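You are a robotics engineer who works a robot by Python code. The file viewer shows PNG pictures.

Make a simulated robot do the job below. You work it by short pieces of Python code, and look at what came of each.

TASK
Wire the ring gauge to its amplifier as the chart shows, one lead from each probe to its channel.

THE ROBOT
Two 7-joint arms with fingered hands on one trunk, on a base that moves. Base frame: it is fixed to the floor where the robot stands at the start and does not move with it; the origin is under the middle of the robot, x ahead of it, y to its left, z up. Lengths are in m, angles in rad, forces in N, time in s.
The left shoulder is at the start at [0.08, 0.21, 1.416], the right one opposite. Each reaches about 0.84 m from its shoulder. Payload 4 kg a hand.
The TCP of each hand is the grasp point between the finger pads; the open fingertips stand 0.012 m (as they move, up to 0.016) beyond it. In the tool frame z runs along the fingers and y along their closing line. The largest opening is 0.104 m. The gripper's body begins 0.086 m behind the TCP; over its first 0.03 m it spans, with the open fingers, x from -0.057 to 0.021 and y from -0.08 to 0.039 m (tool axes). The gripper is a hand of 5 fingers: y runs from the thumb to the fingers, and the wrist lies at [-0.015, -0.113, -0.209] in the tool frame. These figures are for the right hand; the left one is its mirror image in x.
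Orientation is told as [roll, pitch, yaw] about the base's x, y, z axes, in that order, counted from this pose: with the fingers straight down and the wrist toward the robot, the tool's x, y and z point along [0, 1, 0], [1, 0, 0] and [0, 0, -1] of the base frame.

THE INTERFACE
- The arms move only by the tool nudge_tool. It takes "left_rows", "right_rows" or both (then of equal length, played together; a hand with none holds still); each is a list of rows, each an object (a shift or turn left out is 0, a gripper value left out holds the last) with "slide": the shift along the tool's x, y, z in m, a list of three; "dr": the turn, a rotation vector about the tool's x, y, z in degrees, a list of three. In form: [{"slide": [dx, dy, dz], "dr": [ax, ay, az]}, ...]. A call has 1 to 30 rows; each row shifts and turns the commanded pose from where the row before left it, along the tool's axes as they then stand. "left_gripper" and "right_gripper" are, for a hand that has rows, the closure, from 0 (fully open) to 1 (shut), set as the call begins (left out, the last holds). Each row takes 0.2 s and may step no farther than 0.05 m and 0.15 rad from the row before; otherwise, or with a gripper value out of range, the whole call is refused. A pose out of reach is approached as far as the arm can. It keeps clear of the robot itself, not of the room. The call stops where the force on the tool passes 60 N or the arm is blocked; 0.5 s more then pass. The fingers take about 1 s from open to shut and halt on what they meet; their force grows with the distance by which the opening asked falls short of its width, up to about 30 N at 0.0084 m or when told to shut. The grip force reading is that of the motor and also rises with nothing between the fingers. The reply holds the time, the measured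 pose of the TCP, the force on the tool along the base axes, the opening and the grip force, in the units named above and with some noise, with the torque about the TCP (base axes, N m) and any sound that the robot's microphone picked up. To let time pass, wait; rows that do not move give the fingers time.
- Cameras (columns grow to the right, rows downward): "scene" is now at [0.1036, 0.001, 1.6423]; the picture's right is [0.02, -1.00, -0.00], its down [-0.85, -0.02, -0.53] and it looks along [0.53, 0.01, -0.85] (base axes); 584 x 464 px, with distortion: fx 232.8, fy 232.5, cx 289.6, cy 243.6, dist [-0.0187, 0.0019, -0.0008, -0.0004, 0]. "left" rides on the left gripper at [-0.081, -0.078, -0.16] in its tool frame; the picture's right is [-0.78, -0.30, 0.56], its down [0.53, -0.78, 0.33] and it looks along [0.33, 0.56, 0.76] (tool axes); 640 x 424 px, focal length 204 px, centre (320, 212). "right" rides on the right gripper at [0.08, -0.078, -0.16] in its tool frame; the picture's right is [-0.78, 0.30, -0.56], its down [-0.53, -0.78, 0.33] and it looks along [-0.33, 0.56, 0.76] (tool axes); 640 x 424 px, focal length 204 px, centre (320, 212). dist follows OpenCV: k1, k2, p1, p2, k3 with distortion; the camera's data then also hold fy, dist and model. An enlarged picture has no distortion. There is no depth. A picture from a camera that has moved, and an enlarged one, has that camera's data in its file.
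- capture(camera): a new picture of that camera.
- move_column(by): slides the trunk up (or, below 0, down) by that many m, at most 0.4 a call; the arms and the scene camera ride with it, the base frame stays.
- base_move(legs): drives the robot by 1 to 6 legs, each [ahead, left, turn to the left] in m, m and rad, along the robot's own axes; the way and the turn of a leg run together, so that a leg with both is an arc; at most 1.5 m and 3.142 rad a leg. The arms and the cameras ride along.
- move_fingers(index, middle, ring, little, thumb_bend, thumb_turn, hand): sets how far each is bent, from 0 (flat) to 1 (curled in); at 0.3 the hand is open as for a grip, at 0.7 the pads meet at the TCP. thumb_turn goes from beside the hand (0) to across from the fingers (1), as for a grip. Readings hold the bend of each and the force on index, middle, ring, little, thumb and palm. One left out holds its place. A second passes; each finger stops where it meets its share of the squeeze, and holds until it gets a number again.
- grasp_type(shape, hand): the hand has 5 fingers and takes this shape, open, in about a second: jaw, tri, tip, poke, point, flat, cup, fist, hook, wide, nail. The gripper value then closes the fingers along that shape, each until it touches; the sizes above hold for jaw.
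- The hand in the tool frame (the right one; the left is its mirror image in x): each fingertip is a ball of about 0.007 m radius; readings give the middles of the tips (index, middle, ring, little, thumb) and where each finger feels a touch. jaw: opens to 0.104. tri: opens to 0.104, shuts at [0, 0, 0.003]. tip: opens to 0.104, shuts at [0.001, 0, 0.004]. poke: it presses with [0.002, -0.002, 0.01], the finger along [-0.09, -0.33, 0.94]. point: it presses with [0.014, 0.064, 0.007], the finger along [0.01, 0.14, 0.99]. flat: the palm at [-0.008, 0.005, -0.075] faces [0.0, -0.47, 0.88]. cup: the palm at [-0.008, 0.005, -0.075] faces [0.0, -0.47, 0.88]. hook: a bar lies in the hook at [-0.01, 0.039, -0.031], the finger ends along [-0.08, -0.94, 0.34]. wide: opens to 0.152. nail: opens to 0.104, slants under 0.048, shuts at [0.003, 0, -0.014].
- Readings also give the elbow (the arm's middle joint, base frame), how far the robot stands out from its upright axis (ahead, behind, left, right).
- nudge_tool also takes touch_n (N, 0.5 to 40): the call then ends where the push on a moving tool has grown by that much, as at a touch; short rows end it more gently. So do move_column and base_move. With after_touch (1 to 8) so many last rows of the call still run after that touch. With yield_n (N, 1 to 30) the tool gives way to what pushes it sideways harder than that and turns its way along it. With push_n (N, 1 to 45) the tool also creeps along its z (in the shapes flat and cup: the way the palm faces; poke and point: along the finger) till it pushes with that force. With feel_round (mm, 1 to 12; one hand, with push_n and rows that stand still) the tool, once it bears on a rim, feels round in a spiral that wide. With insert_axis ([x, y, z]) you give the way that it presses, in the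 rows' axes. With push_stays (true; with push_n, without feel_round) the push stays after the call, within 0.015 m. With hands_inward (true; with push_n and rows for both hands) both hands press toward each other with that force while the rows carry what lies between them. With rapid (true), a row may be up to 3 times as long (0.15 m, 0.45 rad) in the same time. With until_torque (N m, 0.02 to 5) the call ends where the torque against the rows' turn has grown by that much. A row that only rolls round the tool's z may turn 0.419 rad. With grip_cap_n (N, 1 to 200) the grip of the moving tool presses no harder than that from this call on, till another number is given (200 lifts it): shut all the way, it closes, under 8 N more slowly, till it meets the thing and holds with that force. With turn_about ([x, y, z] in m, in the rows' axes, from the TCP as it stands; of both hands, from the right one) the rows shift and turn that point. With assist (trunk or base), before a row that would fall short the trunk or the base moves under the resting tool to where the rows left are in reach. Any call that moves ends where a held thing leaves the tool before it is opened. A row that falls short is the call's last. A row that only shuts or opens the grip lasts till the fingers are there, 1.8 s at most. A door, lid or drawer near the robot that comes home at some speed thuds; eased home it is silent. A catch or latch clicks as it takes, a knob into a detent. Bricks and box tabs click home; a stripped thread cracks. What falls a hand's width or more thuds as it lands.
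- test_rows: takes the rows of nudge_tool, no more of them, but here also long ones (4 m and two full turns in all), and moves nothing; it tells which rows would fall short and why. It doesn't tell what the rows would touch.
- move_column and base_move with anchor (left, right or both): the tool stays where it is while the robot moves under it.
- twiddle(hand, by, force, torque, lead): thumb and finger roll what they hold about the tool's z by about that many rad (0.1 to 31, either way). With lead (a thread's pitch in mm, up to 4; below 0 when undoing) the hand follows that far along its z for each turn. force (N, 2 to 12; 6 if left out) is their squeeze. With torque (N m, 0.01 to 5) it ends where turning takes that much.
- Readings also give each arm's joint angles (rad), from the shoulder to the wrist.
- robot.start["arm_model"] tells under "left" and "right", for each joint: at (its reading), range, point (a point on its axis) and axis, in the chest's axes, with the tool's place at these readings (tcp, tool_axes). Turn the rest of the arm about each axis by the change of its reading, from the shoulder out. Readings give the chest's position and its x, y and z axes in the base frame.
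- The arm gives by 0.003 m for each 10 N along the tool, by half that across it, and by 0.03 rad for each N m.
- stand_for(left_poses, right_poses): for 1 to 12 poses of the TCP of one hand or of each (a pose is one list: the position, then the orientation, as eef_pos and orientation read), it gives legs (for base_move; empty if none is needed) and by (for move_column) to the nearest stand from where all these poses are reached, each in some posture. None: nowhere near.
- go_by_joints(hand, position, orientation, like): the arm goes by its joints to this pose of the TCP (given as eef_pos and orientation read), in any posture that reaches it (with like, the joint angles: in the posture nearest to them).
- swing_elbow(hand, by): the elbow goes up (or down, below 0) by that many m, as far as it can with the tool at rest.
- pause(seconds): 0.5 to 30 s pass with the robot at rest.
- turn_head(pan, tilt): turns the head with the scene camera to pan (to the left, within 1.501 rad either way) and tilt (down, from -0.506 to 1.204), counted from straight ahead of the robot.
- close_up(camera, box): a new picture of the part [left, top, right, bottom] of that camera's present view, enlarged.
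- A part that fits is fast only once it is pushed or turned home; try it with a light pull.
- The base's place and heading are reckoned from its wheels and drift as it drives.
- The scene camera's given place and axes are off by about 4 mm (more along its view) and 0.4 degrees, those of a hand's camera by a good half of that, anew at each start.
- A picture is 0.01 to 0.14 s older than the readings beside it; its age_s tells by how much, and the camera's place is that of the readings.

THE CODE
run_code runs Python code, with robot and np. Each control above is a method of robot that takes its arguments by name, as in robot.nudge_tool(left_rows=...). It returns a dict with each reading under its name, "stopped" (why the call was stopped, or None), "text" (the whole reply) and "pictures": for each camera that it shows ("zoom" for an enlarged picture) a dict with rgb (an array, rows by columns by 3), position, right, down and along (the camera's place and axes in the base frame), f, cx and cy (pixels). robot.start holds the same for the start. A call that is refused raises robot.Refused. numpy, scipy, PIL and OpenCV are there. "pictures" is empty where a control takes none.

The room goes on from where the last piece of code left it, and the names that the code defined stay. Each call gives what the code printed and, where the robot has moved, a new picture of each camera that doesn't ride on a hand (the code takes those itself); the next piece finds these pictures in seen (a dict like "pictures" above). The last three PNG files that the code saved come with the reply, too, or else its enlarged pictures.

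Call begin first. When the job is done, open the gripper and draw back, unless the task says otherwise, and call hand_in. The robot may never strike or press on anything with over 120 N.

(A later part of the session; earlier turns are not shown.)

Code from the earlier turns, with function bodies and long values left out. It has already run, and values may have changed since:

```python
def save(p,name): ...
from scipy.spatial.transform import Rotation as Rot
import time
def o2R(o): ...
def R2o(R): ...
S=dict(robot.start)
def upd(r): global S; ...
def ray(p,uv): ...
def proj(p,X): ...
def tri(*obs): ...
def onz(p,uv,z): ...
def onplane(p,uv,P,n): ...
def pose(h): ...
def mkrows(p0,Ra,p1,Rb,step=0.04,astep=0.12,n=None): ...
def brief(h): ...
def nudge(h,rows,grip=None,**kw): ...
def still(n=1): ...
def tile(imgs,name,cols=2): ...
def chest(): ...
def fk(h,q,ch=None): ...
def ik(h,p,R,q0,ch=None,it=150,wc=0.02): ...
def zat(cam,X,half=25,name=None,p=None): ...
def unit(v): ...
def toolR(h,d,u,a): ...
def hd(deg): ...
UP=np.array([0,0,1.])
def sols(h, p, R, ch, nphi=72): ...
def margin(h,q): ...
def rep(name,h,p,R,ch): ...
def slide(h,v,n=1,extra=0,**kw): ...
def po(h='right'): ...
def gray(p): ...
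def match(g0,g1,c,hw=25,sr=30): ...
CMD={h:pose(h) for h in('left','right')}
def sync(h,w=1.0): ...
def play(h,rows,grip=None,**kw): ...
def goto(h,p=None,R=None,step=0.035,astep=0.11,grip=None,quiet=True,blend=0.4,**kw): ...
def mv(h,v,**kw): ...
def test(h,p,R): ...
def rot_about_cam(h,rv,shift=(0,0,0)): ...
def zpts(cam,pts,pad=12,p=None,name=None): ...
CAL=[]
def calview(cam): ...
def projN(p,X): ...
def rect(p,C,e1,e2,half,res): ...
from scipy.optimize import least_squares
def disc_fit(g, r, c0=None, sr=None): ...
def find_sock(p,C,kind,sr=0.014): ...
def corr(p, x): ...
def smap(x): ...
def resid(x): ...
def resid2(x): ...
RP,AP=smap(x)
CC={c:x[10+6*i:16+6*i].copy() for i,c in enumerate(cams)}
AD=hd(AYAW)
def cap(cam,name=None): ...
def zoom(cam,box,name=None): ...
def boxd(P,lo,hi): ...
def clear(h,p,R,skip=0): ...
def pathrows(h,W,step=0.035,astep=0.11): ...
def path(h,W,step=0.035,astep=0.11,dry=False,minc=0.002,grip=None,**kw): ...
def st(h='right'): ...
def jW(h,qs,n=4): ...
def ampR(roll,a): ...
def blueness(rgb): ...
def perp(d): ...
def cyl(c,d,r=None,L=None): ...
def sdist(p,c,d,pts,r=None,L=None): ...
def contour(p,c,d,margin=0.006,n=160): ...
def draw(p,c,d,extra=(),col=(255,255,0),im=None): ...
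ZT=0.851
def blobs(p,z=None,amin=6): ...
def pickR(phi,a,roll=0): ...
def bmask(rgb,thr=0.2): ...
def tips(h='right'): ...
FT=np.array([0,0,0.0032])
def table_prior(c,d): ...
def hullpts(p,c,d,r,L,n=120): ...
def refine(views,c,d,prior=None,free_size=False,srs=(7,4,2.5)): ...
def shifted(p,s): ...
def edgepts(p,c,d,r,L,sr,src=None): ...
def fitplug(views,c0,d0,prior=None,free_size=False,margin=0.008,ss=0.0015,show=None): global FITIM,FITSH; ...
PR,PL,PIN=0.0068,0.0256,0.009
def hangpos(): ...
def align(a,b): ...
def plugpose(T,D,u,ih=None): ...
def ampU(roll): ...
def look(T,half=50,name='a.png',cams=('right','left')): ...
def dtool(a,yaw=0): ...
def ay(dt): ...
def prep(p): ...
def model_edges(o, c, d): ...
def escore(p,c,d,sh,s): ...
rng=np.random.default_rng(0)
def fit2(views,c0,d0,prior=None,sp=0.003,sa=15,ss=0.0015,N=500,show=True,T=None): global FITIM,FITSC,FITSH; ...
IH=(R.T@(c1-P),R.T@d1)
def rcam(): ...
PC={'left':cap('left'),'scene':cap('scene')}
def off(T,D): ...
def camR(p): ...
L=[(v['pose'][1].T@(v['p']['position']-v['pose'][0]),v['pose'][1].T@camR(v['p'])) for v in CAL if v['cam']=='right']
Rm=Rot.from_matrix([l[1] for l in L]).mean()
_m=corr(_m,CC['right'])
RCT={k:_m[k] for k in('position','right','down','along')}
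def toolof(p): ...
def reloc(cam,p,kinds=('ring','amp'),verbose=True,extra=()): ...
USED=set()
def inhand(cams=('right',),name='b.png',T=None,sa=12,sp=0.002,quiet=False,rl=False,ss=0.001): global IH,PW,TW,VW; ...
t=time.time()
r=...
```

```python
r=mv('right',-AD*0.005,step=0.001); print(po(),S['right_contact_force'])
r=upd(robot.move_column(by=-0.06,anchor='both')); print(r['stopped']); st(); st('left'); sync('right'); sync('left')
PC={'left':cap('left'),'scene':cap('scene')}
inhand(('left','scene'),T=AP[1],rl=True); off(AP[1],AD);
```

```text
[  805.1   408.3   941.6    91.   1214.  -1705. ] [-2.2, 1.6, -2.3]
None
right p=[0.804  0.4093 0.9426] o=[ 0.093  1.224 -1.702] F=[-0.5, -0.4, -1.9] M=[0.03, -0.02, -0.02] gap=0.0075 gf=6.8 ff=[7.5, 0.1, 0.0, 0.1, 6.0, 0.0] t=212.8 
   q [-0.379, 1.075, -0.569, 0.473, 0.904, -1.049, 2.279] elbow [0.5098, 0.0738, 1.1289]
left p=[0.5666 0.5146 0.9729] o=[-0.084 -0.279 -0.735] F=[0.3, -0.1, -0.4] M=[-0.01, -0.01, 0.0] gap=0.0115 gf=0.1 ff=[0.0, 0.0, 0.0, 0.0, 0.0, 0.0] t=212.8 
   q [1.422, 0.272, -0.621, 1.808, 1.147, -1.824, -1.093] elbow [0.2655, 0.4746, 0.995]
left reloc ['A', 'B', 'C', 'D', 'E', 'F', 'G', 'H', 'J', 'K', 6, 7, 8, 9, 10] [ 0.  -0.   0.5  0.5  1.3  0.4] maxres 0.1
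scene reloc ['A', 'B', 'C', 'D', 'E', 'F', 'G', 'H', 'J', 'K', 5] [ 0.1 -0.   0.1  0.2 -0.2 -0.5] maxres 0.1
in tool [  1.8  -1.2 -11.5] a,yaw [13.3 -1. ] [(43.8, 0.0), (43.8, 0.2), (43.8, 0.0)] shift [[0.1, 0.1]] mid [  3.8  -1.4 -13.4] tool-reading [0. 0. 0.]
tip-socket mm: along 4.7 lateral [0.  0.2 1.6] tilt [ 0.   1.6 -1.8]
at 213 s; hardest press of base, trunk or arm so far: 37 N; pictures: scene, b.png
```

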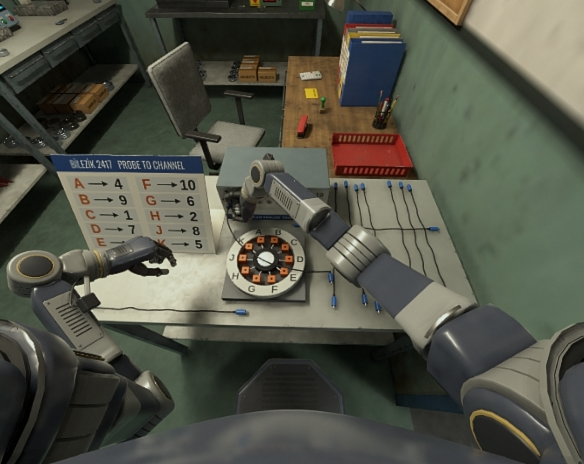

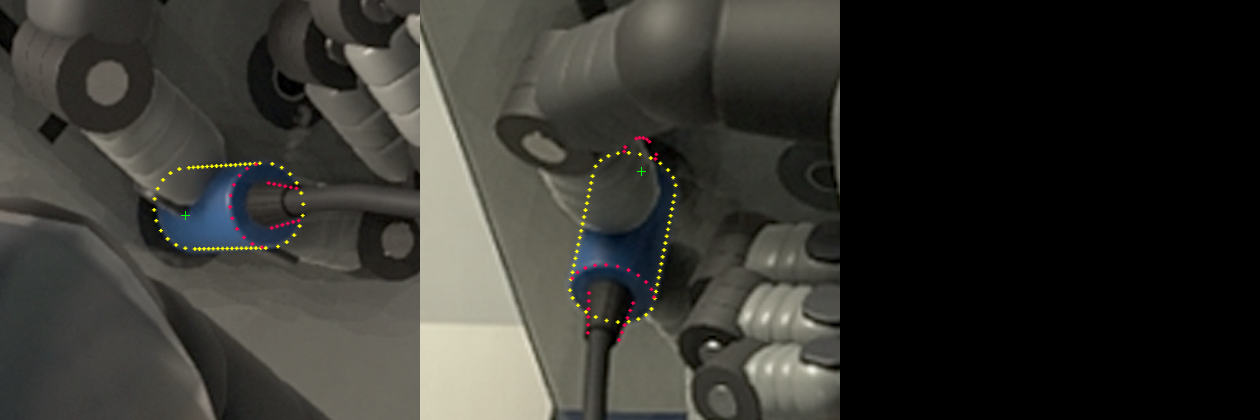

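```python
KN=set(S.keys())
def extra(r): return {k:v for k,v in r.items() if k not in KN and k!='pictures'}
mv('right',[0,0,-0.0014]); 
for i in range(9):
    r=mv('right',AD*0.0015,step=0.00075); print(po(),S['right_contact_force'],S['right_finger forces'][0],(np.mean(tips(),0)*1000).round(1).tolist(),extra(r))
    if np.array(S['right_contact_force'])@AD<-15: break
inhand(('left','scene'),T=AP[1],rl=True); off(AP[1],AD);
```

```text
[  803.9   408.2   941.9    93.   1223.  -1700. ] [-0.7, 1.1, 0.9] 6.3 [3.3, -1.3, -14.0] {}
[  805.8   409.4   939.6    90.   1222.  -1703. ] [-3.5, 0.3, 0.3] 11.5 [3.2, -1.4, -14.1] {}
[  805.6   410.1   941.7    90.   1220.  -1701. ] [-6.9, -1.3, 0.2] 15.2 [3.2, -1.4, -14.1] {}
[  805.6   410.    941.8    89.   1219.  -1703. ] [-7.3, -0.6, -1.0] 15.3 [3.2, -1.4, -14.1] {}
[  807.    408.5   940.2    89.   1221.  -1703. ] [-8.3, -0.4, 0.7] 15.0 [2.4, -1.8, -13.8] {}
[  806.5   407.1   940.1    89.   1221.  -1703. ] [-10.5, -0.4, 1.1] 14.8 [2.4, -1.8, -13.8] {}
[  810.2   408.    941.2    89.   1221.  -1703. ] [-8.2, 0.2, 0.6] 14.9 [2.4, -1.8, -13.8] {'heard': 'snap'}
[  810.5   408.2   941.4    88.   1221.  -1706. ] [-10.6, -0.6, -0.2] 15.8 [2.6, -1.9, -13.9] {}
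[  811.8   409.5   940.8    88.   1221.  -1706. ] [-11.4, -1.0, 1.1] 15.6 [2.6, -1.9, -13.9] {}
left reloc ['A', 'B', 'C', 'D', 'E', 'F', 'G', 'H', 'J', 6, 7, 8, 9, 10] [ 0.4  1.   0.6 -1.5  1.2 -0.2] maxres 0.1
scene reloc ['A', 'B', 'C', 'D', 'E', 'F', 'G', 'H', 'J', 'K', 5] [ 0.2  0.   0.1  0.3 -0.3 -0.6] maxres 0.1
in tool [ -1.9  -0.7 -12.3] a,yaw [11.1 -4. ] [(43.7, 0.0), (43.7, 0.0), (43.7, 0.0)] shift [[0.0, 0.1]] mid [  2.6  -1.9 -13.9] tool-reading [0. 0. 0.]
tip-socket mm: along 8.8 lateral [-0.  -0.   0.9] tilt [0.  0.6 1.7]
at 219 s; hardest press of base, trunk or arm so far: 37 N; pictures: scene, b.png
```

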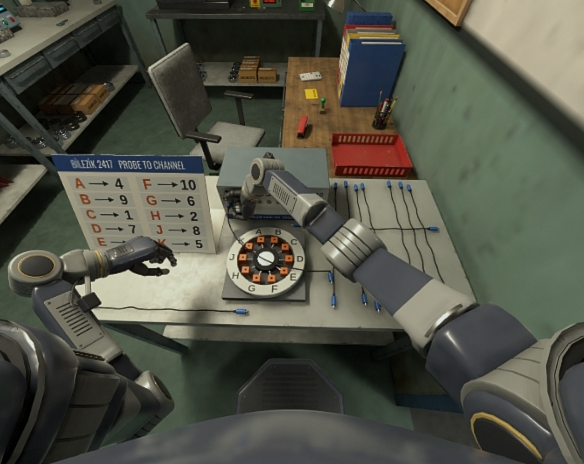

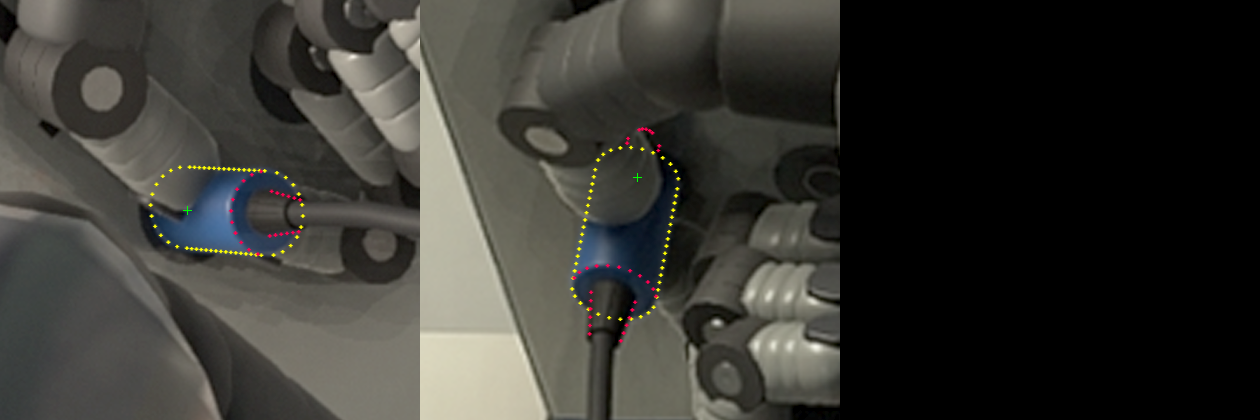

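```python
for i in range(8):
    r=mv('right',-AD*0.0015,step=0.00075); F=np.array(S['right_contact_force'])@AD; print(po(),S['right_contact_force'],S['right_finger forces'][0],extra(r))
    if F>2.0: break
mv('right',AD*0.001)
r=play('right',still(3),grip=0.76); print(extra(r)); st()
P,R=CMD['right']
path('right',[(P-R[:,2]*0.03-AD*0.01,R),(P-R[:,2]*0.06-AD*0.05+[0,0,0.05],R)],step=0.01,minc=-0.02); st()
p=cap('right'); zr=zat('right',AP[1]-0.01*AD,36,None,p); zr=corr(zr,reloc('right',p)[0]); zs=zat('scene',AP[1]-0.01*AD,39)
PW=fit2([zr,zs],AP[1]-AD*PL/2,AD,T=AP[1]); off(AP[1],AD); tile(FITIM,'a.png',3); save(p,'b.png')
```

```text
[  811.8   409.5   940.9    90.   1221.  -1706. ] [-10.7, -1.1, 0.1] 16.0 {}
[  811.5   409.4   940.9    93.   1222.  -1703. ] [-7.2, 1.4, -0.1] 15.6 {}
[  810.9   409.9   940.5    97.   1221.  -1700. ] [-5.2, -0.6, -0.6] 15.2 {}
[  810.4   409.9   940.8    97.   1222.  -1698. ] [-1.3, 1.2, -1.8] 15.9 {}
[  809.9   408.8   940.7    97.   1224.  -1696. ] [-0.3, 1.5, -2.6] 15.4 {}
[  809.4   408.8   941.3   100.   1225.  -1694. ] [1.9, 1.9, 0.2] 14.9 {}
[  808.9   408.6   941.4    99.   1226.  -1698. ] [4.3, 1.9, 0.3] 14.8 {}
{}
right p=[0.8072 0.4072 0.9415] o=[ 0.093  1.224 -1.701] F=[0.3, -0.8, 0.0] M=[0.0, -0.02, 0.02] gap=0.0253 gf=0.0 ff=[0.0, 0.0, 0.0, 0.1, 0.1, 0.0] t=225.4 
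   q [-0.384, 1.087, -0.557, 0.442, 0.906, -1.044, 2.258] elbow [0.5089, 0.0752, 1.1332]
right p=[0.7432 0.3529 1.0134] o=[ 0.094  1.222 -1.702] F=[0.8, 0.5, 0.6] M=[-0.02, -0.01, -0.01] gap=0.0253 gf=0.0 ff=[0.0, 0.0, 0.0, 0.1, 0.0, 0.0] t=228.4 
   q [-0.136, 0.869, -0.627, 1.164, 0.794, -1.391, 2.538] elbow [0.4856, 0.0088, 1.0834]
right reloc ['A', 'B', 'C', 'D', 'E', 'F', 'G'] [ 0.5 -0.6 -0.1  0.3  0.6  1.3] maxres 0.1
tip-socket mm: along 8.3 lateral [-0.1 -2.5  3.1] tilt [-0.  -0.9 -0.6]
at 228 s; hardest press of base, trunk or arm so far: 37 N; pictures: scene, a.png, b.png
```

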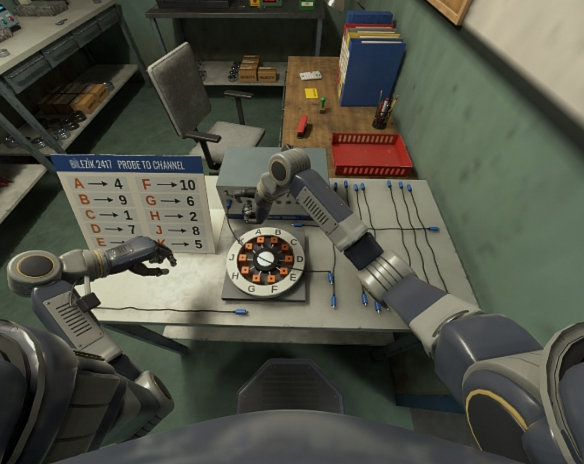

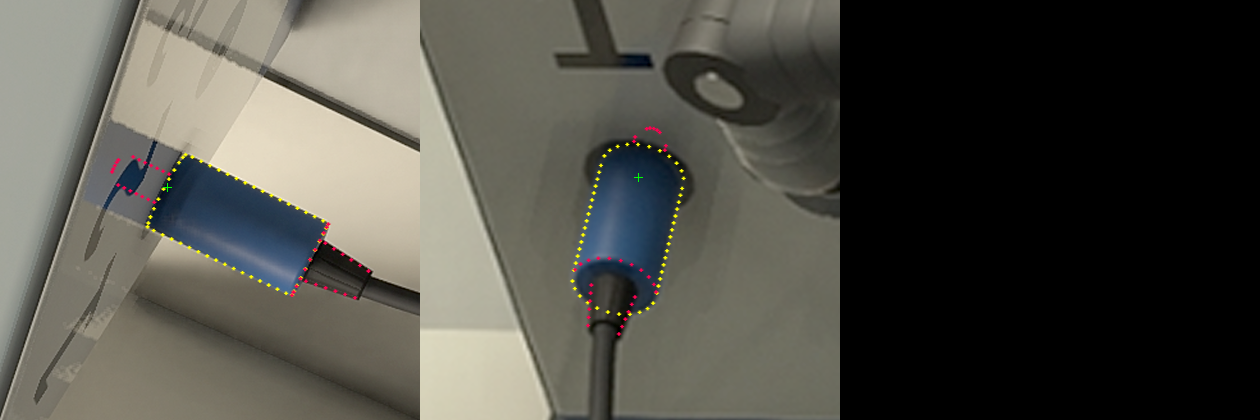

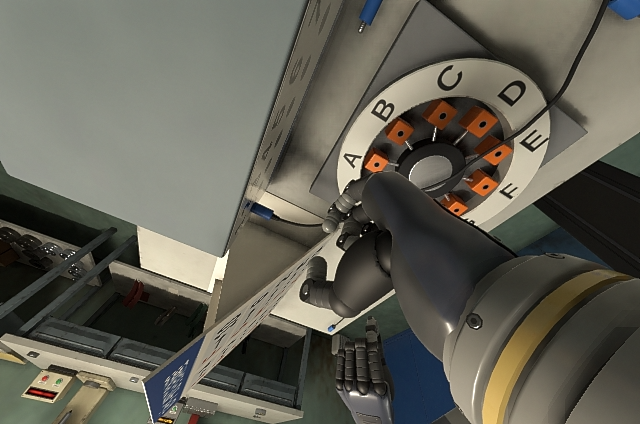

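```python
USED.add(1)
zs2=corr(zs,reloc('scene',PC['scene'])[0])
for k in('_B','_G4%g'%0.8,'_G'): zs2[k]=zs[k]
out=[]
for pr in np.arange(0.0066,0.0074,0.0001):
    for pl_ in np.arange(0.025,0.0272,0.0002):
        PR,PL=pr,pl_
        X=rng.normal(size=(300,5))*[0.0004,0.0003,0.0003,0.01,0.01]
        c=AP[1]-AD*PL/2+X[:,:3]; d=AD+np.c_[np.zeros(300),X[:,3:]]; d/=np.linalg.norm(d,axis=1,keepdims=True)
        f=escore(zr,c,d,np.zeros((300,2)),0.8); i=f.argmax(); out.append((round(f[i],1),round(pr,4),round(pl_,4),(X[i]*1000).round(1)))
out.sort(key=lambda t:-t[0])
for o in out[:8]: print(o)
PR,PL=0.007,0.026
path('right',[([0.68,0.2,1.06],pickR(30,30,20)),([0.62,0.03,1.03],[0,0,0.2])]); st()
a=zoom('scene',[205,175,400,325],'a.png')
for X,A in blobs(a): print(X,round(A))
```

```text
scene reloc ['A', 'B', 'C', 'D', 'E', 'F', 'G', 'H', 'J', 'K', 3, 6, 7] [ 0.   0.   0.1  0.2 -0.1 -0.3] maxres 0.2
(np.float64(44.1), np.float64(0.0069), np.float64(0.0256), array([ -0.4,   0.6,   0.4, -11.4, -26.4]))
(np.float64(44.1), np.float64(0.0069), np.float64(0.0258), array([ -0.3,   0.3,   0.6, -12. , -21.6]))
(np.float64(43.5), np.float64(0.0069), np.float64(0.026), array([ -0.1,   0.3,   0.6,  -7.2, -14.9]))
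(np.float64(43.5), np.float64(0.007), np.float64(0.026), array([ -0.5,   0.9,   0.1,  -1.7, -23.3]))
(np.float64(42.9), np.float64(0.0069), np.float64(0.0262), array([ -0.1,   0.5,   0.4, -23.6,   8.8]))
(np.float64(42.8), np.float64(0.0068), np.float64(0.026), array([-0.1,  0.7,  0.2, -3.8, -1.6]))
(np.float64(42.8), np.float64(0.0068), np.float64(0.0264), array([ 0. ,  0.8,  0. , -4.9, -0.1]))
(np.float64(42.5), np.float64(0.0068), np.float64(0.0262), array([-0.3,  0.2,  0.6, -7.5, -4.7]))
right p=[0.6212 0.0299 1.0288] o=[ 0.    -0.001  0.206] F=[-0.4, -0.3, 1.2] M=[-0.02, -0.02, 0.04] gap=0.0253 gf=0.1 ff=[0.0, 0.0, 0.1, 0.1, 0.0, 0.0] t=234.1 
   q [1.098, 1.096, -1.541, 2.159, 0.728, -1.384, 0.771] elbow [0.3726, -0.2543, 1.149]
[ 1.0011 -0.1964  0.858 ] 291
[ 0.9993 -0.0214  0.858 ] 255
[ 0.9961 -0.2382  0.858 ] 135
[0.9901 0.0201 0.858 ] 230
[ 0.9862 -0.0867  0.858 ] 277
[ 0.9788 -0.0591  0.858 ] 273
[0.8917 0.4301 0.858 ] 364
[0.8282 0.1718 0.858 ] 277
[0.8242 0.0913 0.858 ] 147
[0.7903 0.1724 0.858 ] 359
[0.5906 0.0771 0.858 ] 353
[ 0.5227 -0.0149  0.858 ] 369
[0.5162 0.0748 0.858 ] 353
[ 0.5101 -0.0764  0.858 ] 383
[ 0.5027 -0.0487  0.858 ] 384
[0.4835 0.3395 0.858 ] 358
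at 234 s; hardest press of base, trunk or arm so far: 37 N; pictures: scene, a.png
```

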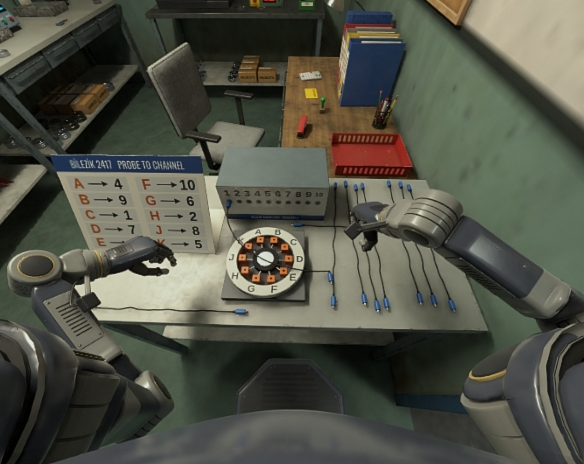

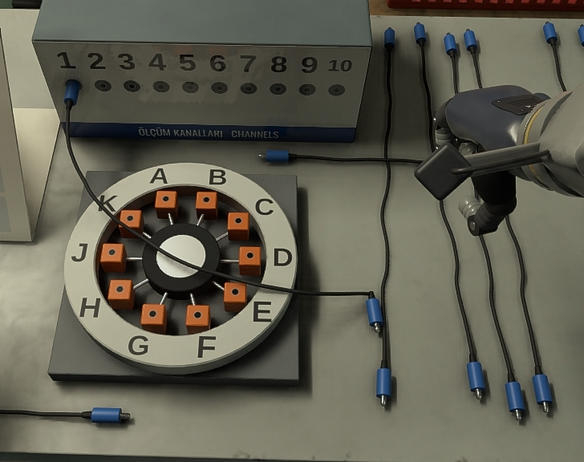

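```python
PR,PL=0.0069,0.0259
upd(robot.grasp_type(shape='tip',hand='right')); play('right',still(1),grip=0.76)
c0=np.array([0.5906,0.0771,0.858])
path('right',[([0.60,0.06,0.98],[0,0,1.0]),(c0+[0.02,-0.03,0.06],pickR(188,42))]); st()
def tprior(c,d): return np.c_[(c[:,2]-(ZT+PR))/0.001,d[:,2]/0.04]
def locate(c0,phi,cams=('right','scene'),sa=15,name='b.png',prior=tprior):
    global VW
    VW=[zat(cam,c0,39 if cam=='scene' else 36,None,rcam() if cam=='right' else PC[cam]) for cam in cams]
    c,d=fit2(VW,c0,hd(phi),prior,sp=0.003,sa=sa,N=400,ss=0.001)
    phi=np.degrees(np.arctan2(d[1],d[0]))%360
    print('plug',c,'phi %.1f'%phi,'dz %.3f'%d[2],FITSC,(FITSH[1:]*1000).round(1).tolist())
    if name: tile(FITIM,name,3)
    return c,phi
c,phi=locate(c0,188)
tile([v['rgb'] for v in VW],'a.png')
```

```text
right p=[0.6097 0.0462 0.9197] o=[0.73  0.001 1.711] F=[-0.2, 0.3, -0.2] M=[-0.03, 0.04, 0.01] gap=0.024 gf=0.1 ff=[0.0, 0.1, 0.1, 0.0, 0.0, 0.1] t=241.3 
   q [0.438, 1.119, -1.524, 0.682, 2.002, -1.803, -1.208] elbow [0.5028, -0.1422, 1.1531]
plug [0.5908 0.0782 0.8574] phi 184.5 dz 0.023 [(93.6, 0.0), (93.6, 0.0), (93.6, 0.0)] [[-1.3, -1.1]]
at 241 s; hardest press of base, trunk or arm so far: 37 N; pictures: scene, b.png, a.png
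```

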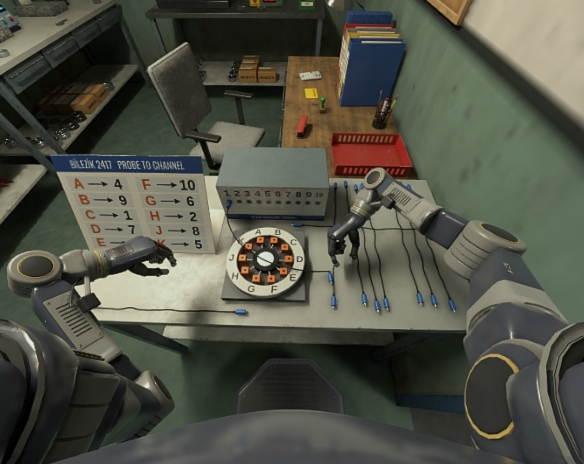

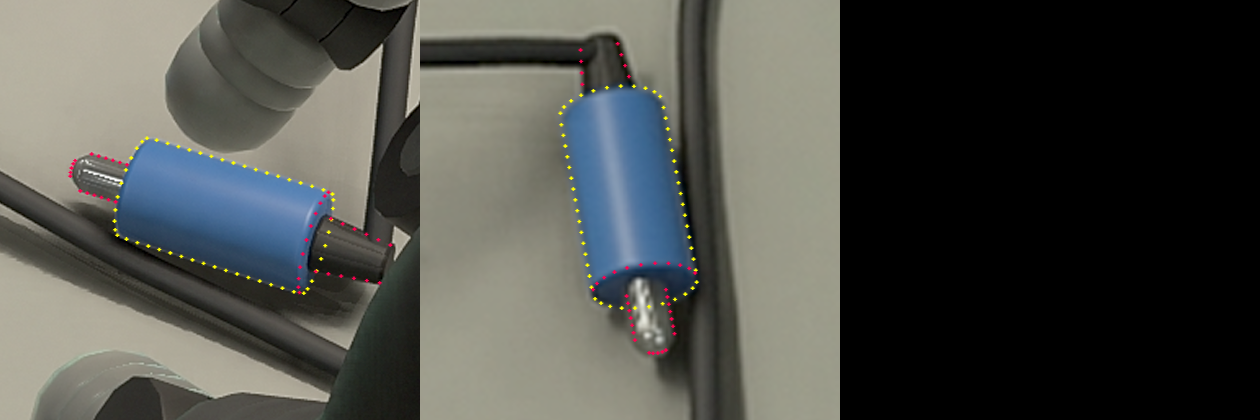

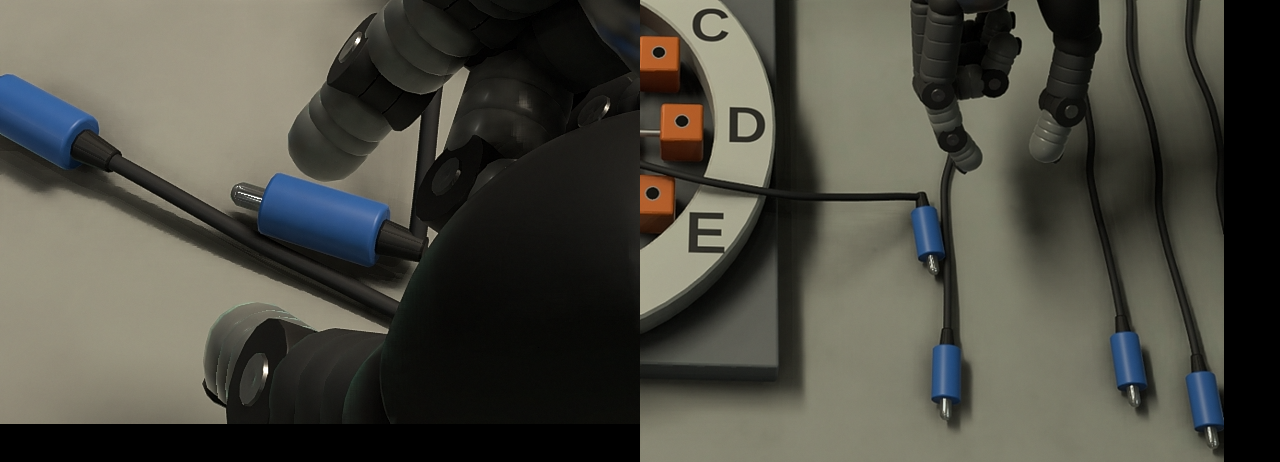

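```python
def fix():
    # set the tracked pose to what the hand camera's pose says
    z=zoom('right',[300,200,406,270]); CMD['right']=toolof(z); return z
Rp=pickR(phi,42); tgt=c-Rp@FT
goto('right',tgt+[0,0,0.03],Rp,grip=0.79); fix()
goto('right',tgt+[0,0,0.0068],Rp,step=0.005); st()
mv('right',[0,0.026,0],step=0.003); st()
mv('right',[0,-0.003,0]); mv('right',[0.01,-0.01,0.035],step=0.01)
c,phi=locate(c+[0,0.022,0],phi,sa=25); tile([v['rgb'] for v in VW],'a.png')
```

```text
right p=[0.5958 0.0758 0.868 ] o=[0.736 0.001 1.649] F=[-0.7, 0.0, 0.6] M=[0.0, -0.04, 0.02] gap=0.022 gf=0.2 ff=[0.0, 0.0, 0.1, 0.0, 0.1, 0.0] t=243.5 
   q [0.394, 1.023, -1.545, 0.639, 1.995, -1.677, -1.215] elbow [0.4927, -0.1278, 1.1306]
right p=[0.5963 0.1034 0.8661] o=[0.733 0.003 1.651] F=[0.6, -0.3, 0.0] M=[-0.02, 0.0, -0.05] gap=0.022 gf=0.0 ff=[0.1, 0.0, 0.0, 0.1, 0.0, 0.0] t=245.8 
   q [0.34, 1.03, -1.557, 0.637, 2.033, -1.641, -1.183] elbow [0.5032, -0.1172, 1.1309]
plug [0.5918 0.0951 0.8572] phi 182.9 dz 0.018 [(79.1, 0.0), (79.0, 0.1), (79.0, 0.0)] [[-0.7, -1.1]]
at 248 s; hardest press of base, trunk or arm so far: 37 N; pictures: scene, b.png, a.png
```

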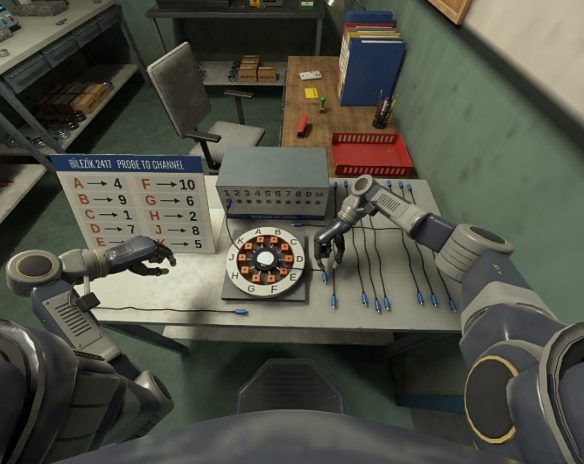

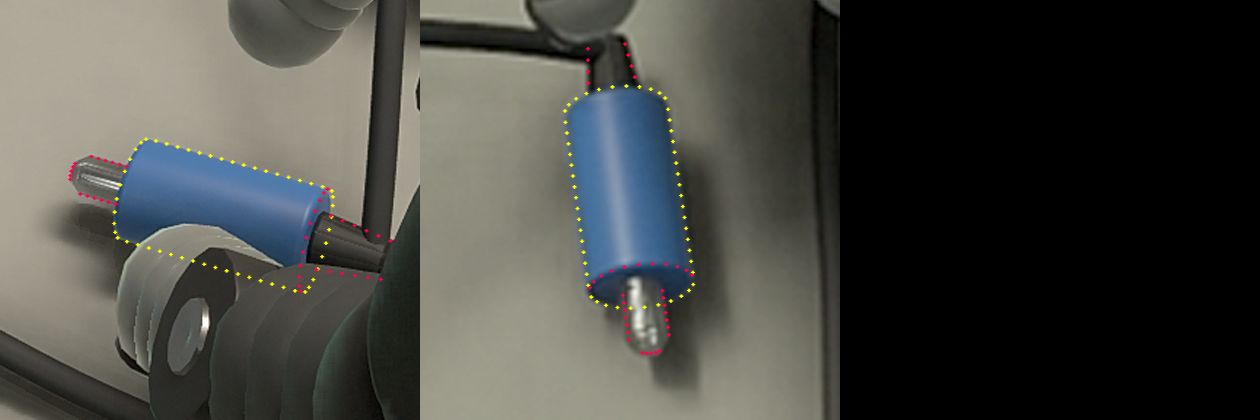

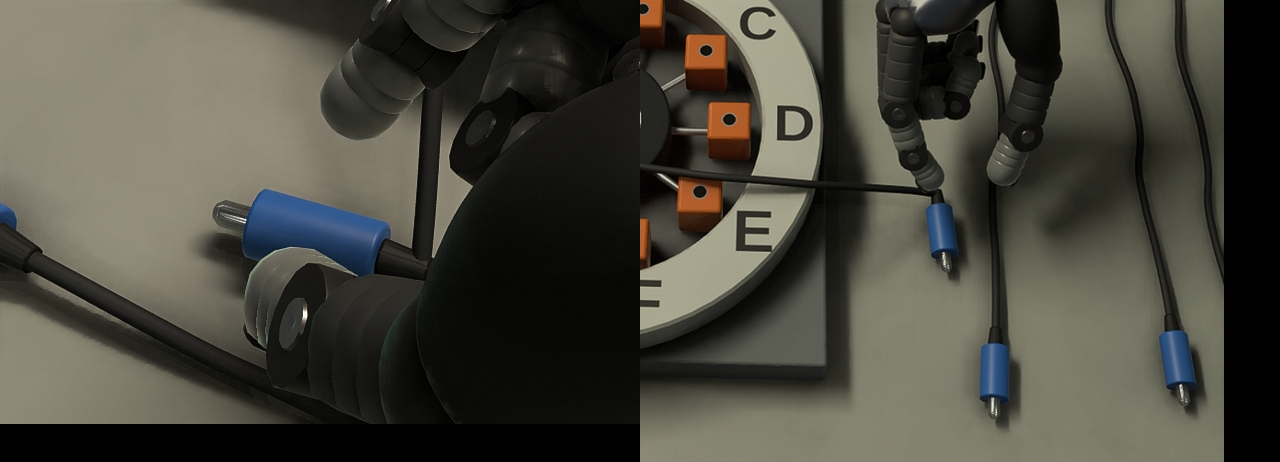

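```python
def tipz():
    z=zoom('right',[300,200,406,270]); P,R=toolof(z); return [round(float((P+R@t)[2]-ZT)*1000,1) for t in tips()],z
Rp=pickR(phi,42); dd=hd(phi); tgt=c-0.002*dd-Rp@FT
goto('right',tgt+[0,0,0.012],Rp,step=0.02); fix(); goto('right',tgt+[0,0,0.007],Rp)
r=goto('right',tgt+[0,0,-0.005],Rp,step=0.0015,touch_n=2.5); print(S['right_contact_force'],S['right_finger forces'],tipz()[0],r.get('right_touch'))
for i in range(3):
    r=mv('right',[0,0,-0.0012]); print(S['right_contact_force'],S['right_finger forces'],tipz()[0],r.get('right_touch'))
    if S['right_contact_force'][2]>4: break
za=tipz()[1]
r=play('right',still(3),grip=1.0,grip_cap_n=6); tz,zb=tipz(); print('shut',S['right_contact_force'],S['right_finger forces'],tz,tips(),r.get('right_touch'))
tile([za['rgb'],zb['rgb']],'a.png')
```

```text
STOPPED: stopped in row 6 (right hand): the force on the tool changed by as much as was asked; the commanded pose now lies on the row's line, as far along as the tool got
[-0.1, -0.2, 1.4] [0.0, 0.0, 0.1, 0.0, 1.2, 0.1] [7.4, 7.8] [None, None, None, None, [-0.0049, -0.0207, 0.0114]]
[0.1, 0.0, 5.2] [0.0, 0.1, 0.1, 0.0, 4.2, 0.1] [6.2, 7.4] [None, None, None, None, [-0.0051, -0.021, 0.012]]
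shut [-0.1, -0.8, 2.7] [6.0, 0.0, 0.0, 0.0, 6.9, 0.1] [8.5, 9.5] (array([0.0014, 0.0126, 0.0031]), array([ 0.0028, -0.0131,  0.0029])) [[0.0007, 0.0076, 0.0058], None, None, None, [-0.0013, -0.0088, 0.0049]]
at 253 s; hardest press of base, trunk or arm so far: 37 N; pictures: scene, a.png
```

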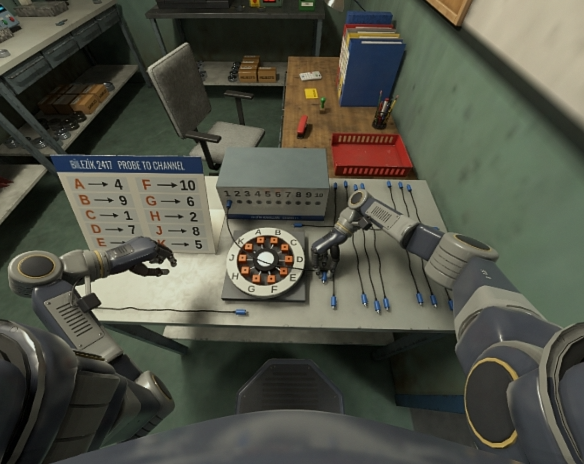

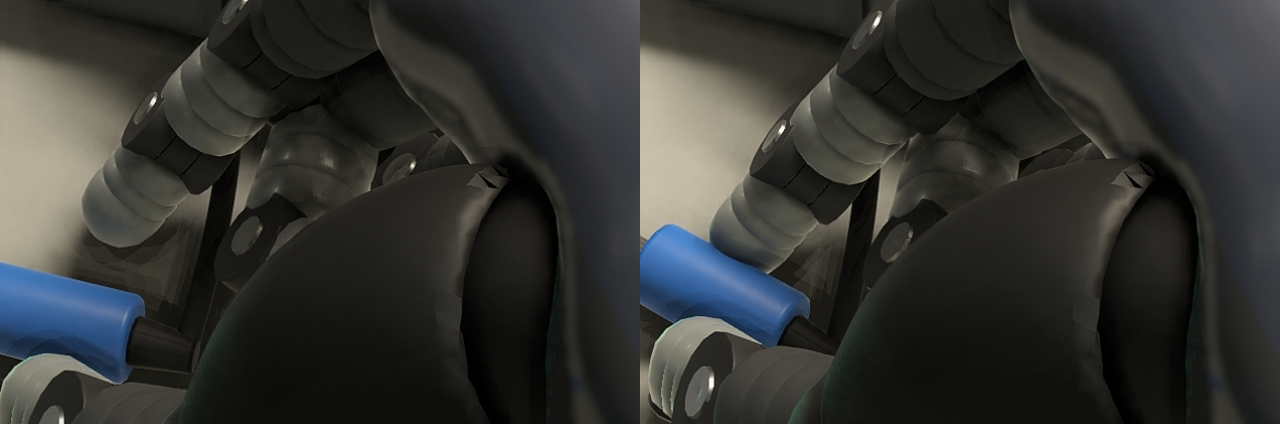

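```python
r=mv('right',[0,0,0.02],step=0.005); print(S['right_contact_force'],S['right_finger forces'],tips(),r.get('right_touch'))
IH=(FT+0.002*dtool(42),dtool(42)); inhand(('right','scene'),sa=15); 
r=play('right',still(4),grip=1.0,grip_cap_n=14); print(S['right_finger forces'],tips(),r.get('right_touch')); im=list(FITIM)
inhand(('right',),sa=15,name=None); tile(im+FITIM,'b.png',3)
```

```text
[-0.1, 0.9, 0.1] [2.4, 0.0, 0.0, 0.1, 2.5, 0.0] (array([-0.0003,  0.013 ,  0.004 ]), array([ 0.0005, -0.0124,  0.0029])) [[0.0001, 0.0083, 0.0063], None, None, None, [-0.0021, -0.0065, 0.0039]]
in tool [-0.9  1.2  6.5] a,yaw [41.  9.] [(69.5, 0.0), (69.4, 0.0), (69.4, 0.0)] shift [[-1.2, -1.1]] mid [0.1 0.3 3.4] tool-reading [-2.2  1.2 -0.9]
[5.3, 0.0, 0.1, 0.1, 5.1, 0.1] (array([0.0008, 0.0121, 0.0037]), array([-0.0006, -0.0116,  0.0025])) [[0.0002, 0.0084, 0.0047], None, None, None, [-0.0014, -0.006, 0.0037]]
in tool [-0.6  0.5  4.7] a,yaw [39.9  5.8] [(34.0, 0.0), (34.0, 0.0), (33.9, 0.0)] shift [] mid [0.1 0.3 3.1] tool-reading [-2.2  1.2 -0.8]
at 255 s; hardest press of base, trunk or arm so far: 37 N; pictures: scene, b.png
```

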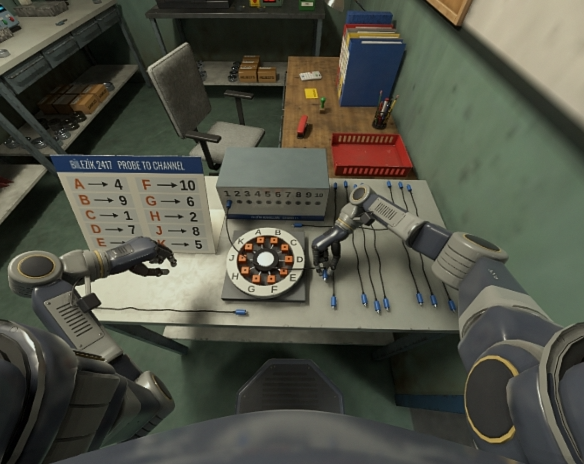

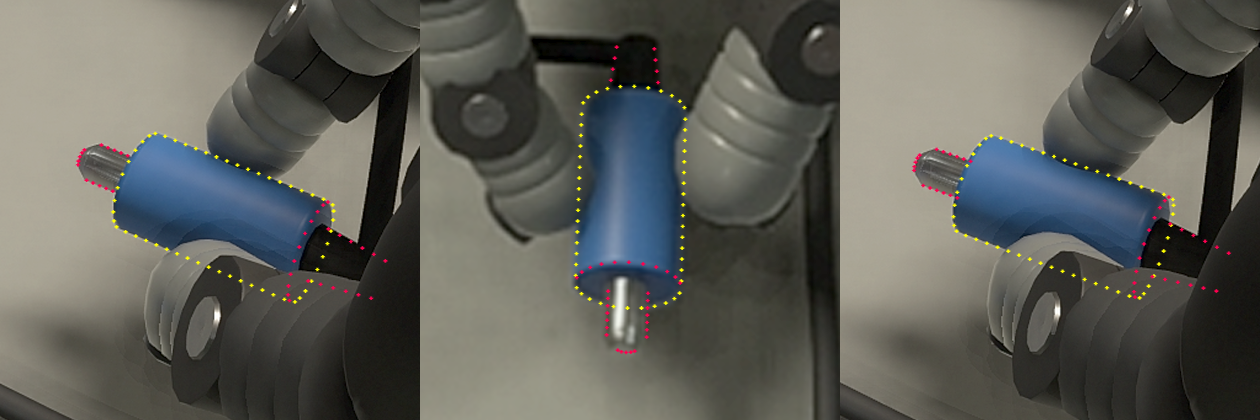

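```python
Dn=-UP; uC=hd(215)
P,R=CMD['right']
Pa,Ra=plugpose([0.62,0.08,0.97],Dn,uC); Pb,Rb=plugpose([0.765,0.04,0.95],Dn,uC); Pc,Rc=plugpose([0.76,0.07,0.915],Dn,uC); Pd,Rd=plugpose(RP['C']+[0,0,0.02],Dn,uC)
path('right',[(P+[0,0,0.09],R),(Pa,Ra),(Pb,Rb),(Pc,Rc),(Pd,Rd)],step=0.02,astep=0.09); st()
PC={'left':cap('left'),'scene':cap('scene')}
inhand(('right','left','scene'),T=RP['C'],rl=True); off(RP['C'],Dn);
zoom('scene',[205,175,400,325],'a.png');
```

```text
right p=[0.6702 0.2188 0.9377] o=[-0.873  0.106  2.183] F=[-0.1, 0.3, -1.0] M=[0.02, 0.01, -0.01] gap=0.0113 gf=6.9 ff=[5.0, 0.0, 0.0, 0.1, 4.8, 0.1] t=264.7 
   q [0.785, 0.784, -1.567, 1.597, 1.407, -0.806, -1.988] elbow [0.4017, -0.1701, 1.0764]
right reloc ['B', 'C', 'D', 'E', 'F', 'G', 3, 4, 5, 6, 7, 8] [ 0.6 -0.2 -1.5  0.1 -0.2 -0.3] maxres 0.3
left reloc ['A', 'B', 'C', 'D', 'E', 'F', 'G', 'H', 'J', 'K', 2, 3, 4, 5, 6, 7, 8, 9, 10] [-0.9  0.8  0.5 -1.  -0.6 -0.2] maxres 0.3
scene reloc ['A', 'B', 'E', 'F', 'G', 'H', 'J', 'K', 2, 3, 4, 5, 6, 7, 8, 9, 10] [ 0.   0.1  0.1  0.3 -0.3 -0.7] maxres 0.3
in tool [-0.8  1.   6.3] a,yaw [42.   4.2] [(73.5, 0.0), (73.5, 0.0), (73.4, 0.0)] shift [[-0.2, -0.1], [-0.0, 0.2]] mid [-0.   0.3  3. ] tool-reading [-0.6 -0.9  0. ]
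tip-socket mm: along -15.4 lateral [-1.   4.7  0. ] tilt [ 2.8 -0.2  0. ]
at 265 s; hardest press of base, trunk or arm so far: 37 N; pictures: scene, b.png, a.png
```

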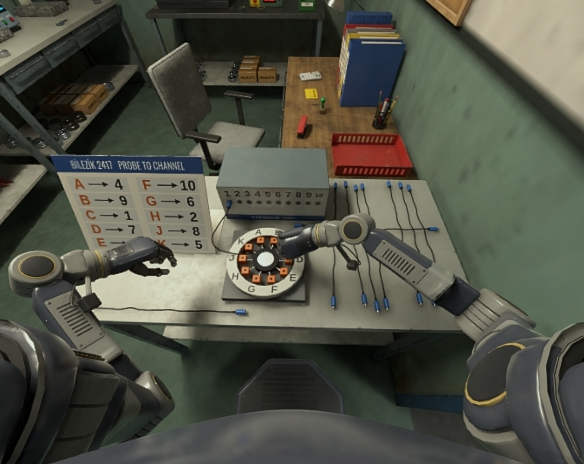

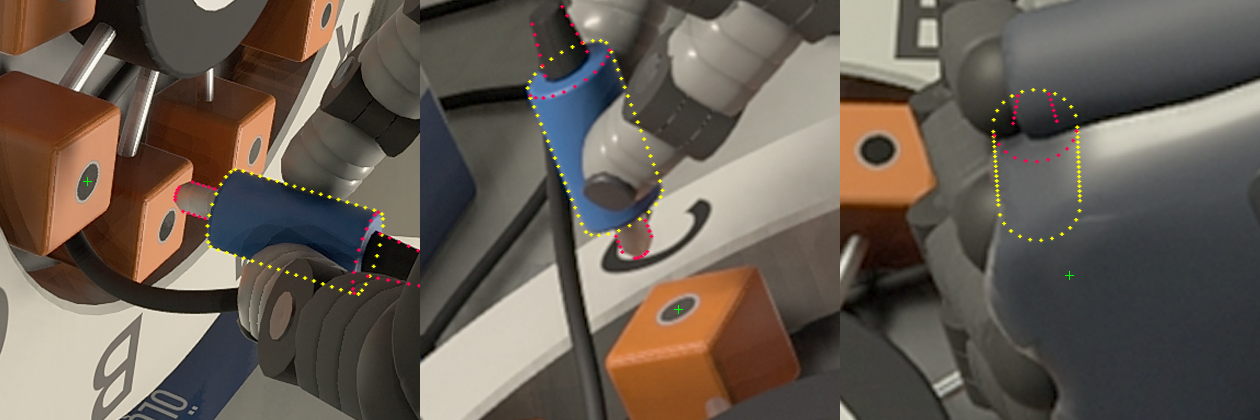

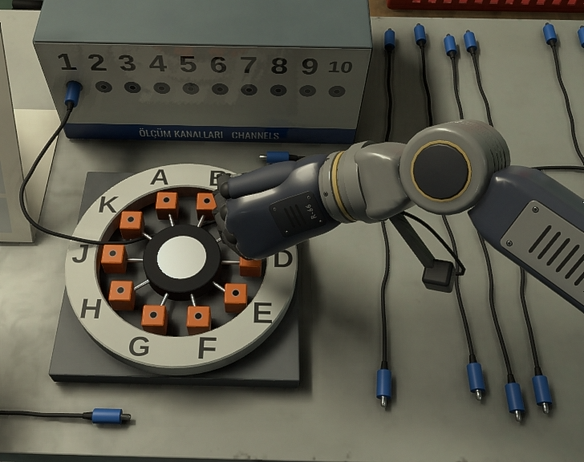

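```python
def servo(T,D,gap,rot=1.0,step=0.004):
    c,d=PW; t=c+d*(PL/2+PIN); Q=Rot.from_rotvec(rot*Rot.from_matrix(align(d,D)).as_rotvec()).as_matrix()
    P,R=TW; Pn=(T-gap*D)+Q@(P-t); CMD['right']=(P,R)
    r=goto('right',Pn,Q@R,step=step,astep=0.04,blend=0); play('right',still(1)); return r
servo(RP['C'],Dn,0.004)
inhand(('right','left'),T=RP['C'],rl=True); off(RP['C'],Dn);
```

```text
right reloc ['C', 'D', 'E', 'F', 'G', 4, 5, 6, 7, 8] [-0.7  0.3 -0.2 -0.3  1.6  0.8] maxres 0.2
left reloc ['A', 'B', 'C', 'D', 'E', 'F', 'G', 'H', 'J', 'K', 2, 3, 4, 5, 6, 7, 8, 9, 10] [-0.9  0.7  0.5 -1.  -0.5 -0.2] maxres 0.2
in tool [-0.8  0.9  6.2] a,yaw [42.1  4.1] [(69.7, 0.0), (69.7, 0.0), (69.6, 0.1)] shift [[-0.0, -0.1]] mid [-0.   0.3  3. ] tool-reading [ 0.3  0.8 -0.2]
tip-socket mm: along -4.1 lateral [ 1.  -2.5  0. ] tilt [ 0.4 -0.2  0. ]
at 266 s; hardest press of base, trunk or arm so far: 37 N; pictures: scene, b.png
```

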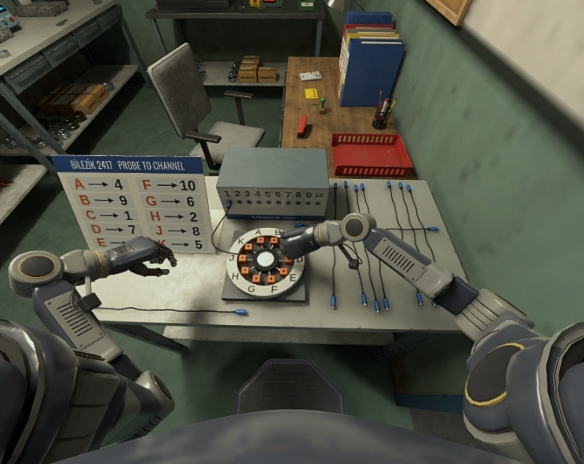

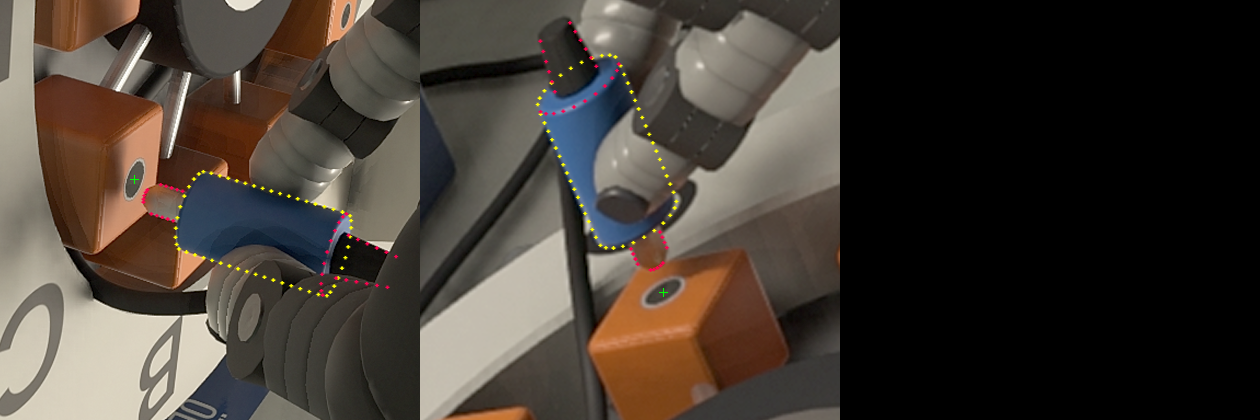

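```python
def center(T,D,gap=0.003,cams=('right','left'),tol=0.0006,nmax=5,first=True):
    for it in range(nmax):
        if it or first: inhand(cams,T=T,rl=True,quiet=True,sa=8,sp=0.0015)
        e=off(T,D); lat=e-D*(e@D)
        if np.linalg.norm(lat)<tol and -(e@D)<gap+0.003: return True
        if e@D>-0.0008: print('too close'); return False
        ang=np.degrees(np.arccos(min(1,PW[1]@D)))
        c,d=PW; t=c+d*(PL/2+PIN); Q=align(d,D) if ang>2.5 else np.eye(3); P,R=TW
        CMD['right']=(P,R); g=0.75 if np.linalg.norm(lat)>0.0012 else 0.9
        goto('right',t-g*lat+D*(-gap-e@D)*0.9+Q@(P-t),Q@R,step=0.004,astep=0.04,blend=0); play('right',still(1))
    inhand(cams,T=T,rl=True,quiet=True,sa=8,sp=0.0015); e=off(T,D)
    return np.linalg.norm(e-D*(e@D))<tol*1.5
ok=center(RP['C'],Dn,first=False)
if ok:
    r=mv('right',Dn*0.012,step=0.001,touch_n=3.5); st(); print(extra(r),tips())
    inhand(('right','left'),T=RP['C'],rl=True); off(RP['C'],Dn);
```

```text
tip-socket mm: along -4.1 lateral [ 1.  -2.5  0. ] tilt [ 0.4 -0.2  0. ]
tip-socket mm: along -3.5 lateral [-0.2 -1.3  0. ] tilt [ 0.2 -0.4  0. ]
tip-socket mm: along -2.5 lateral [ 0.5 -0.2  0. ] tilt [ 0.4 -0.7  0. ]
STOPPED: stopped in row 10 (right hand): the force on the tool changed by as much as was asked; the commanded pose now lies on the row's line, as far along as the tool got
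right p=[0.673  0.215  0.9196] o=[-0.84   0.076  2.19 ] F=[-1.4, 2.1, 2.2] M=[0.07, 0.04, 0.01] gap=0.0082 gf=14.0 ff=[12.8, 0.0, 0.1, 0.0, 10.4, 0.0] t=270.4 
   q [0.766, 0.766, -1.548, 1.527, 1.461, -0.829, -2.046] elbow [0.4021, -0.1676, 1.0678]
{'stopped in row 10 (right hand)': "the force on the tool changed by as much as was asked; the commanded pose now lies on the row's line, as far along as the tool got"} (array([0.0033, 0.0122, 0.0043]), array([-0.001 , -0.0092,  0.0027]))
right reloc ['D', 'E', 'F', 'G', 3, 4, 5, 6, 7, 8] [ 0.8 -1.3 -0.6  0.5  1.8  0.1] maxres 0.2
left reloc ['A', 'B', 'D', 'E', 'F', 'G', 'H', 'J', 'K', 2, 3, 4, 5, 6, 7, 8, 9, 10] [ 0.5  0.6  0.5 -0.5  0.9  0. ] maxres 0.2
in tool [0.3 2.  6.5] a,yaw [39.9 -2.9] [(66.2, 0.0), (66.2, 0.0), (66.2, 0.0)] shift [[-0.1, -0.1]] mid [1.2 1.5 3.5] tool-reading [-1.1  0.4  1.1]
tip-socket mm: along 2.6 lateral [ 0.  -0.1  0. ] tilt [ 2.6 -7.   0. ]
at 270 s; hardest press of base, trunk or arm so far: 37 N; pictures: scene, b.png
```

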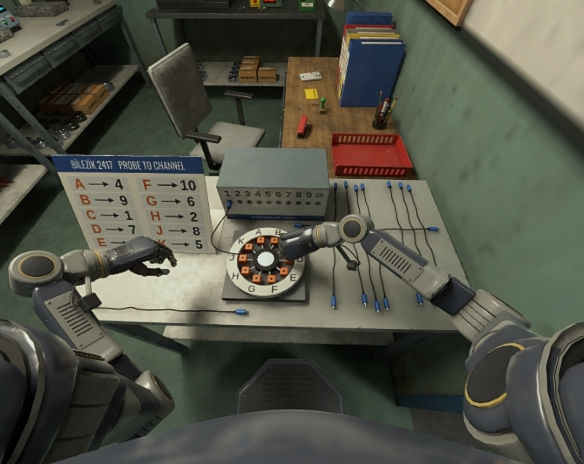

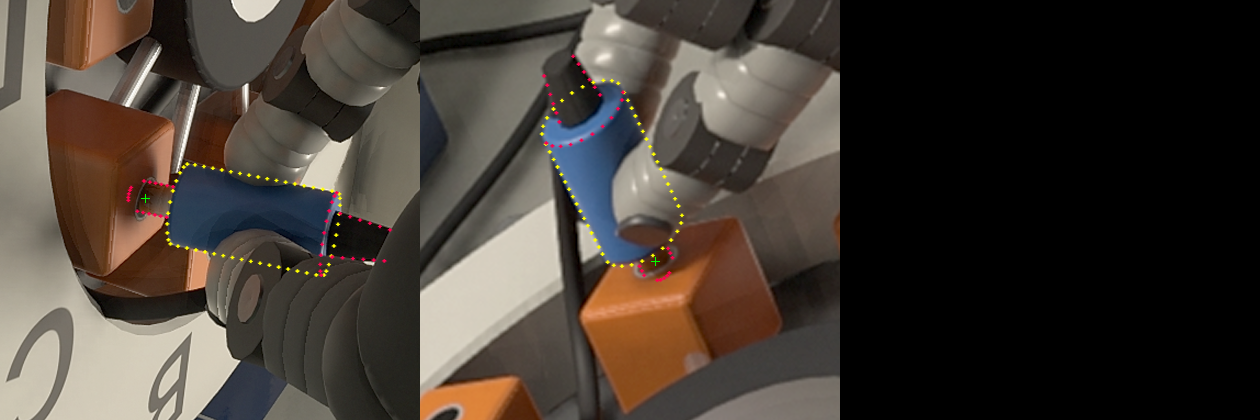

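```python
def extra(r): return {k:v for k,v in r.items() if k not in KN and k!='pictures' and not k.startswith('stopped')}
def upright(T,D,g=0.9):
    c,d=PW; e=c-T; lat=e-D*(e@D)
    mv('right',-g*lat,blend=0); return lat
def pushsteps(D,n,fmax,dz=0.0015):
    snap=False
    for i in range(n):
        r=mv('right',D*dz,step=dz/2,blend=0); F=np.array(S['right_contact_force']); ex=extra(r)
        print('  F',F.round(1),'ff',S['right_finger forces'][0],S['right_finger forces'][4],'gap',S['right_finger_gap'],ex)
        if 'snap' in str(ex.get('heard','')): snap=True; break
        if -F@D>fmax or r['stopped']: break
    return snap
print(upright(RP['C'],Dn))
sn=pushsteps(Dn,2,7)
inhand(('right','left'),T=RP['C'],rl=True,quiet=True); off(RP['C'],Dn); print(IH[0],tips())
```

```text
[-0.001   0.0025  0.    ]
  F [-4.8  3.4  5.9] ff 14.5 10.2 gap 0.0084 {}
  F [-3.2  3.2  4.3] ff 13.6 10.3 gap 0.0084 {}
tip-socket mm: along 3.1 lateral [ 0.1 -0.2  0. ] tilt [ 5.  -4.7  0. ]
[-0.0008  0.0023  0.0059] (array([0.0033, 0.0122, 0.0043]), array([-0.0012, -0.009 ,  0.0015]))
at 272 s; hardest press of base, trunk or arm so far: 37 N; pictures: scene, b.png
```

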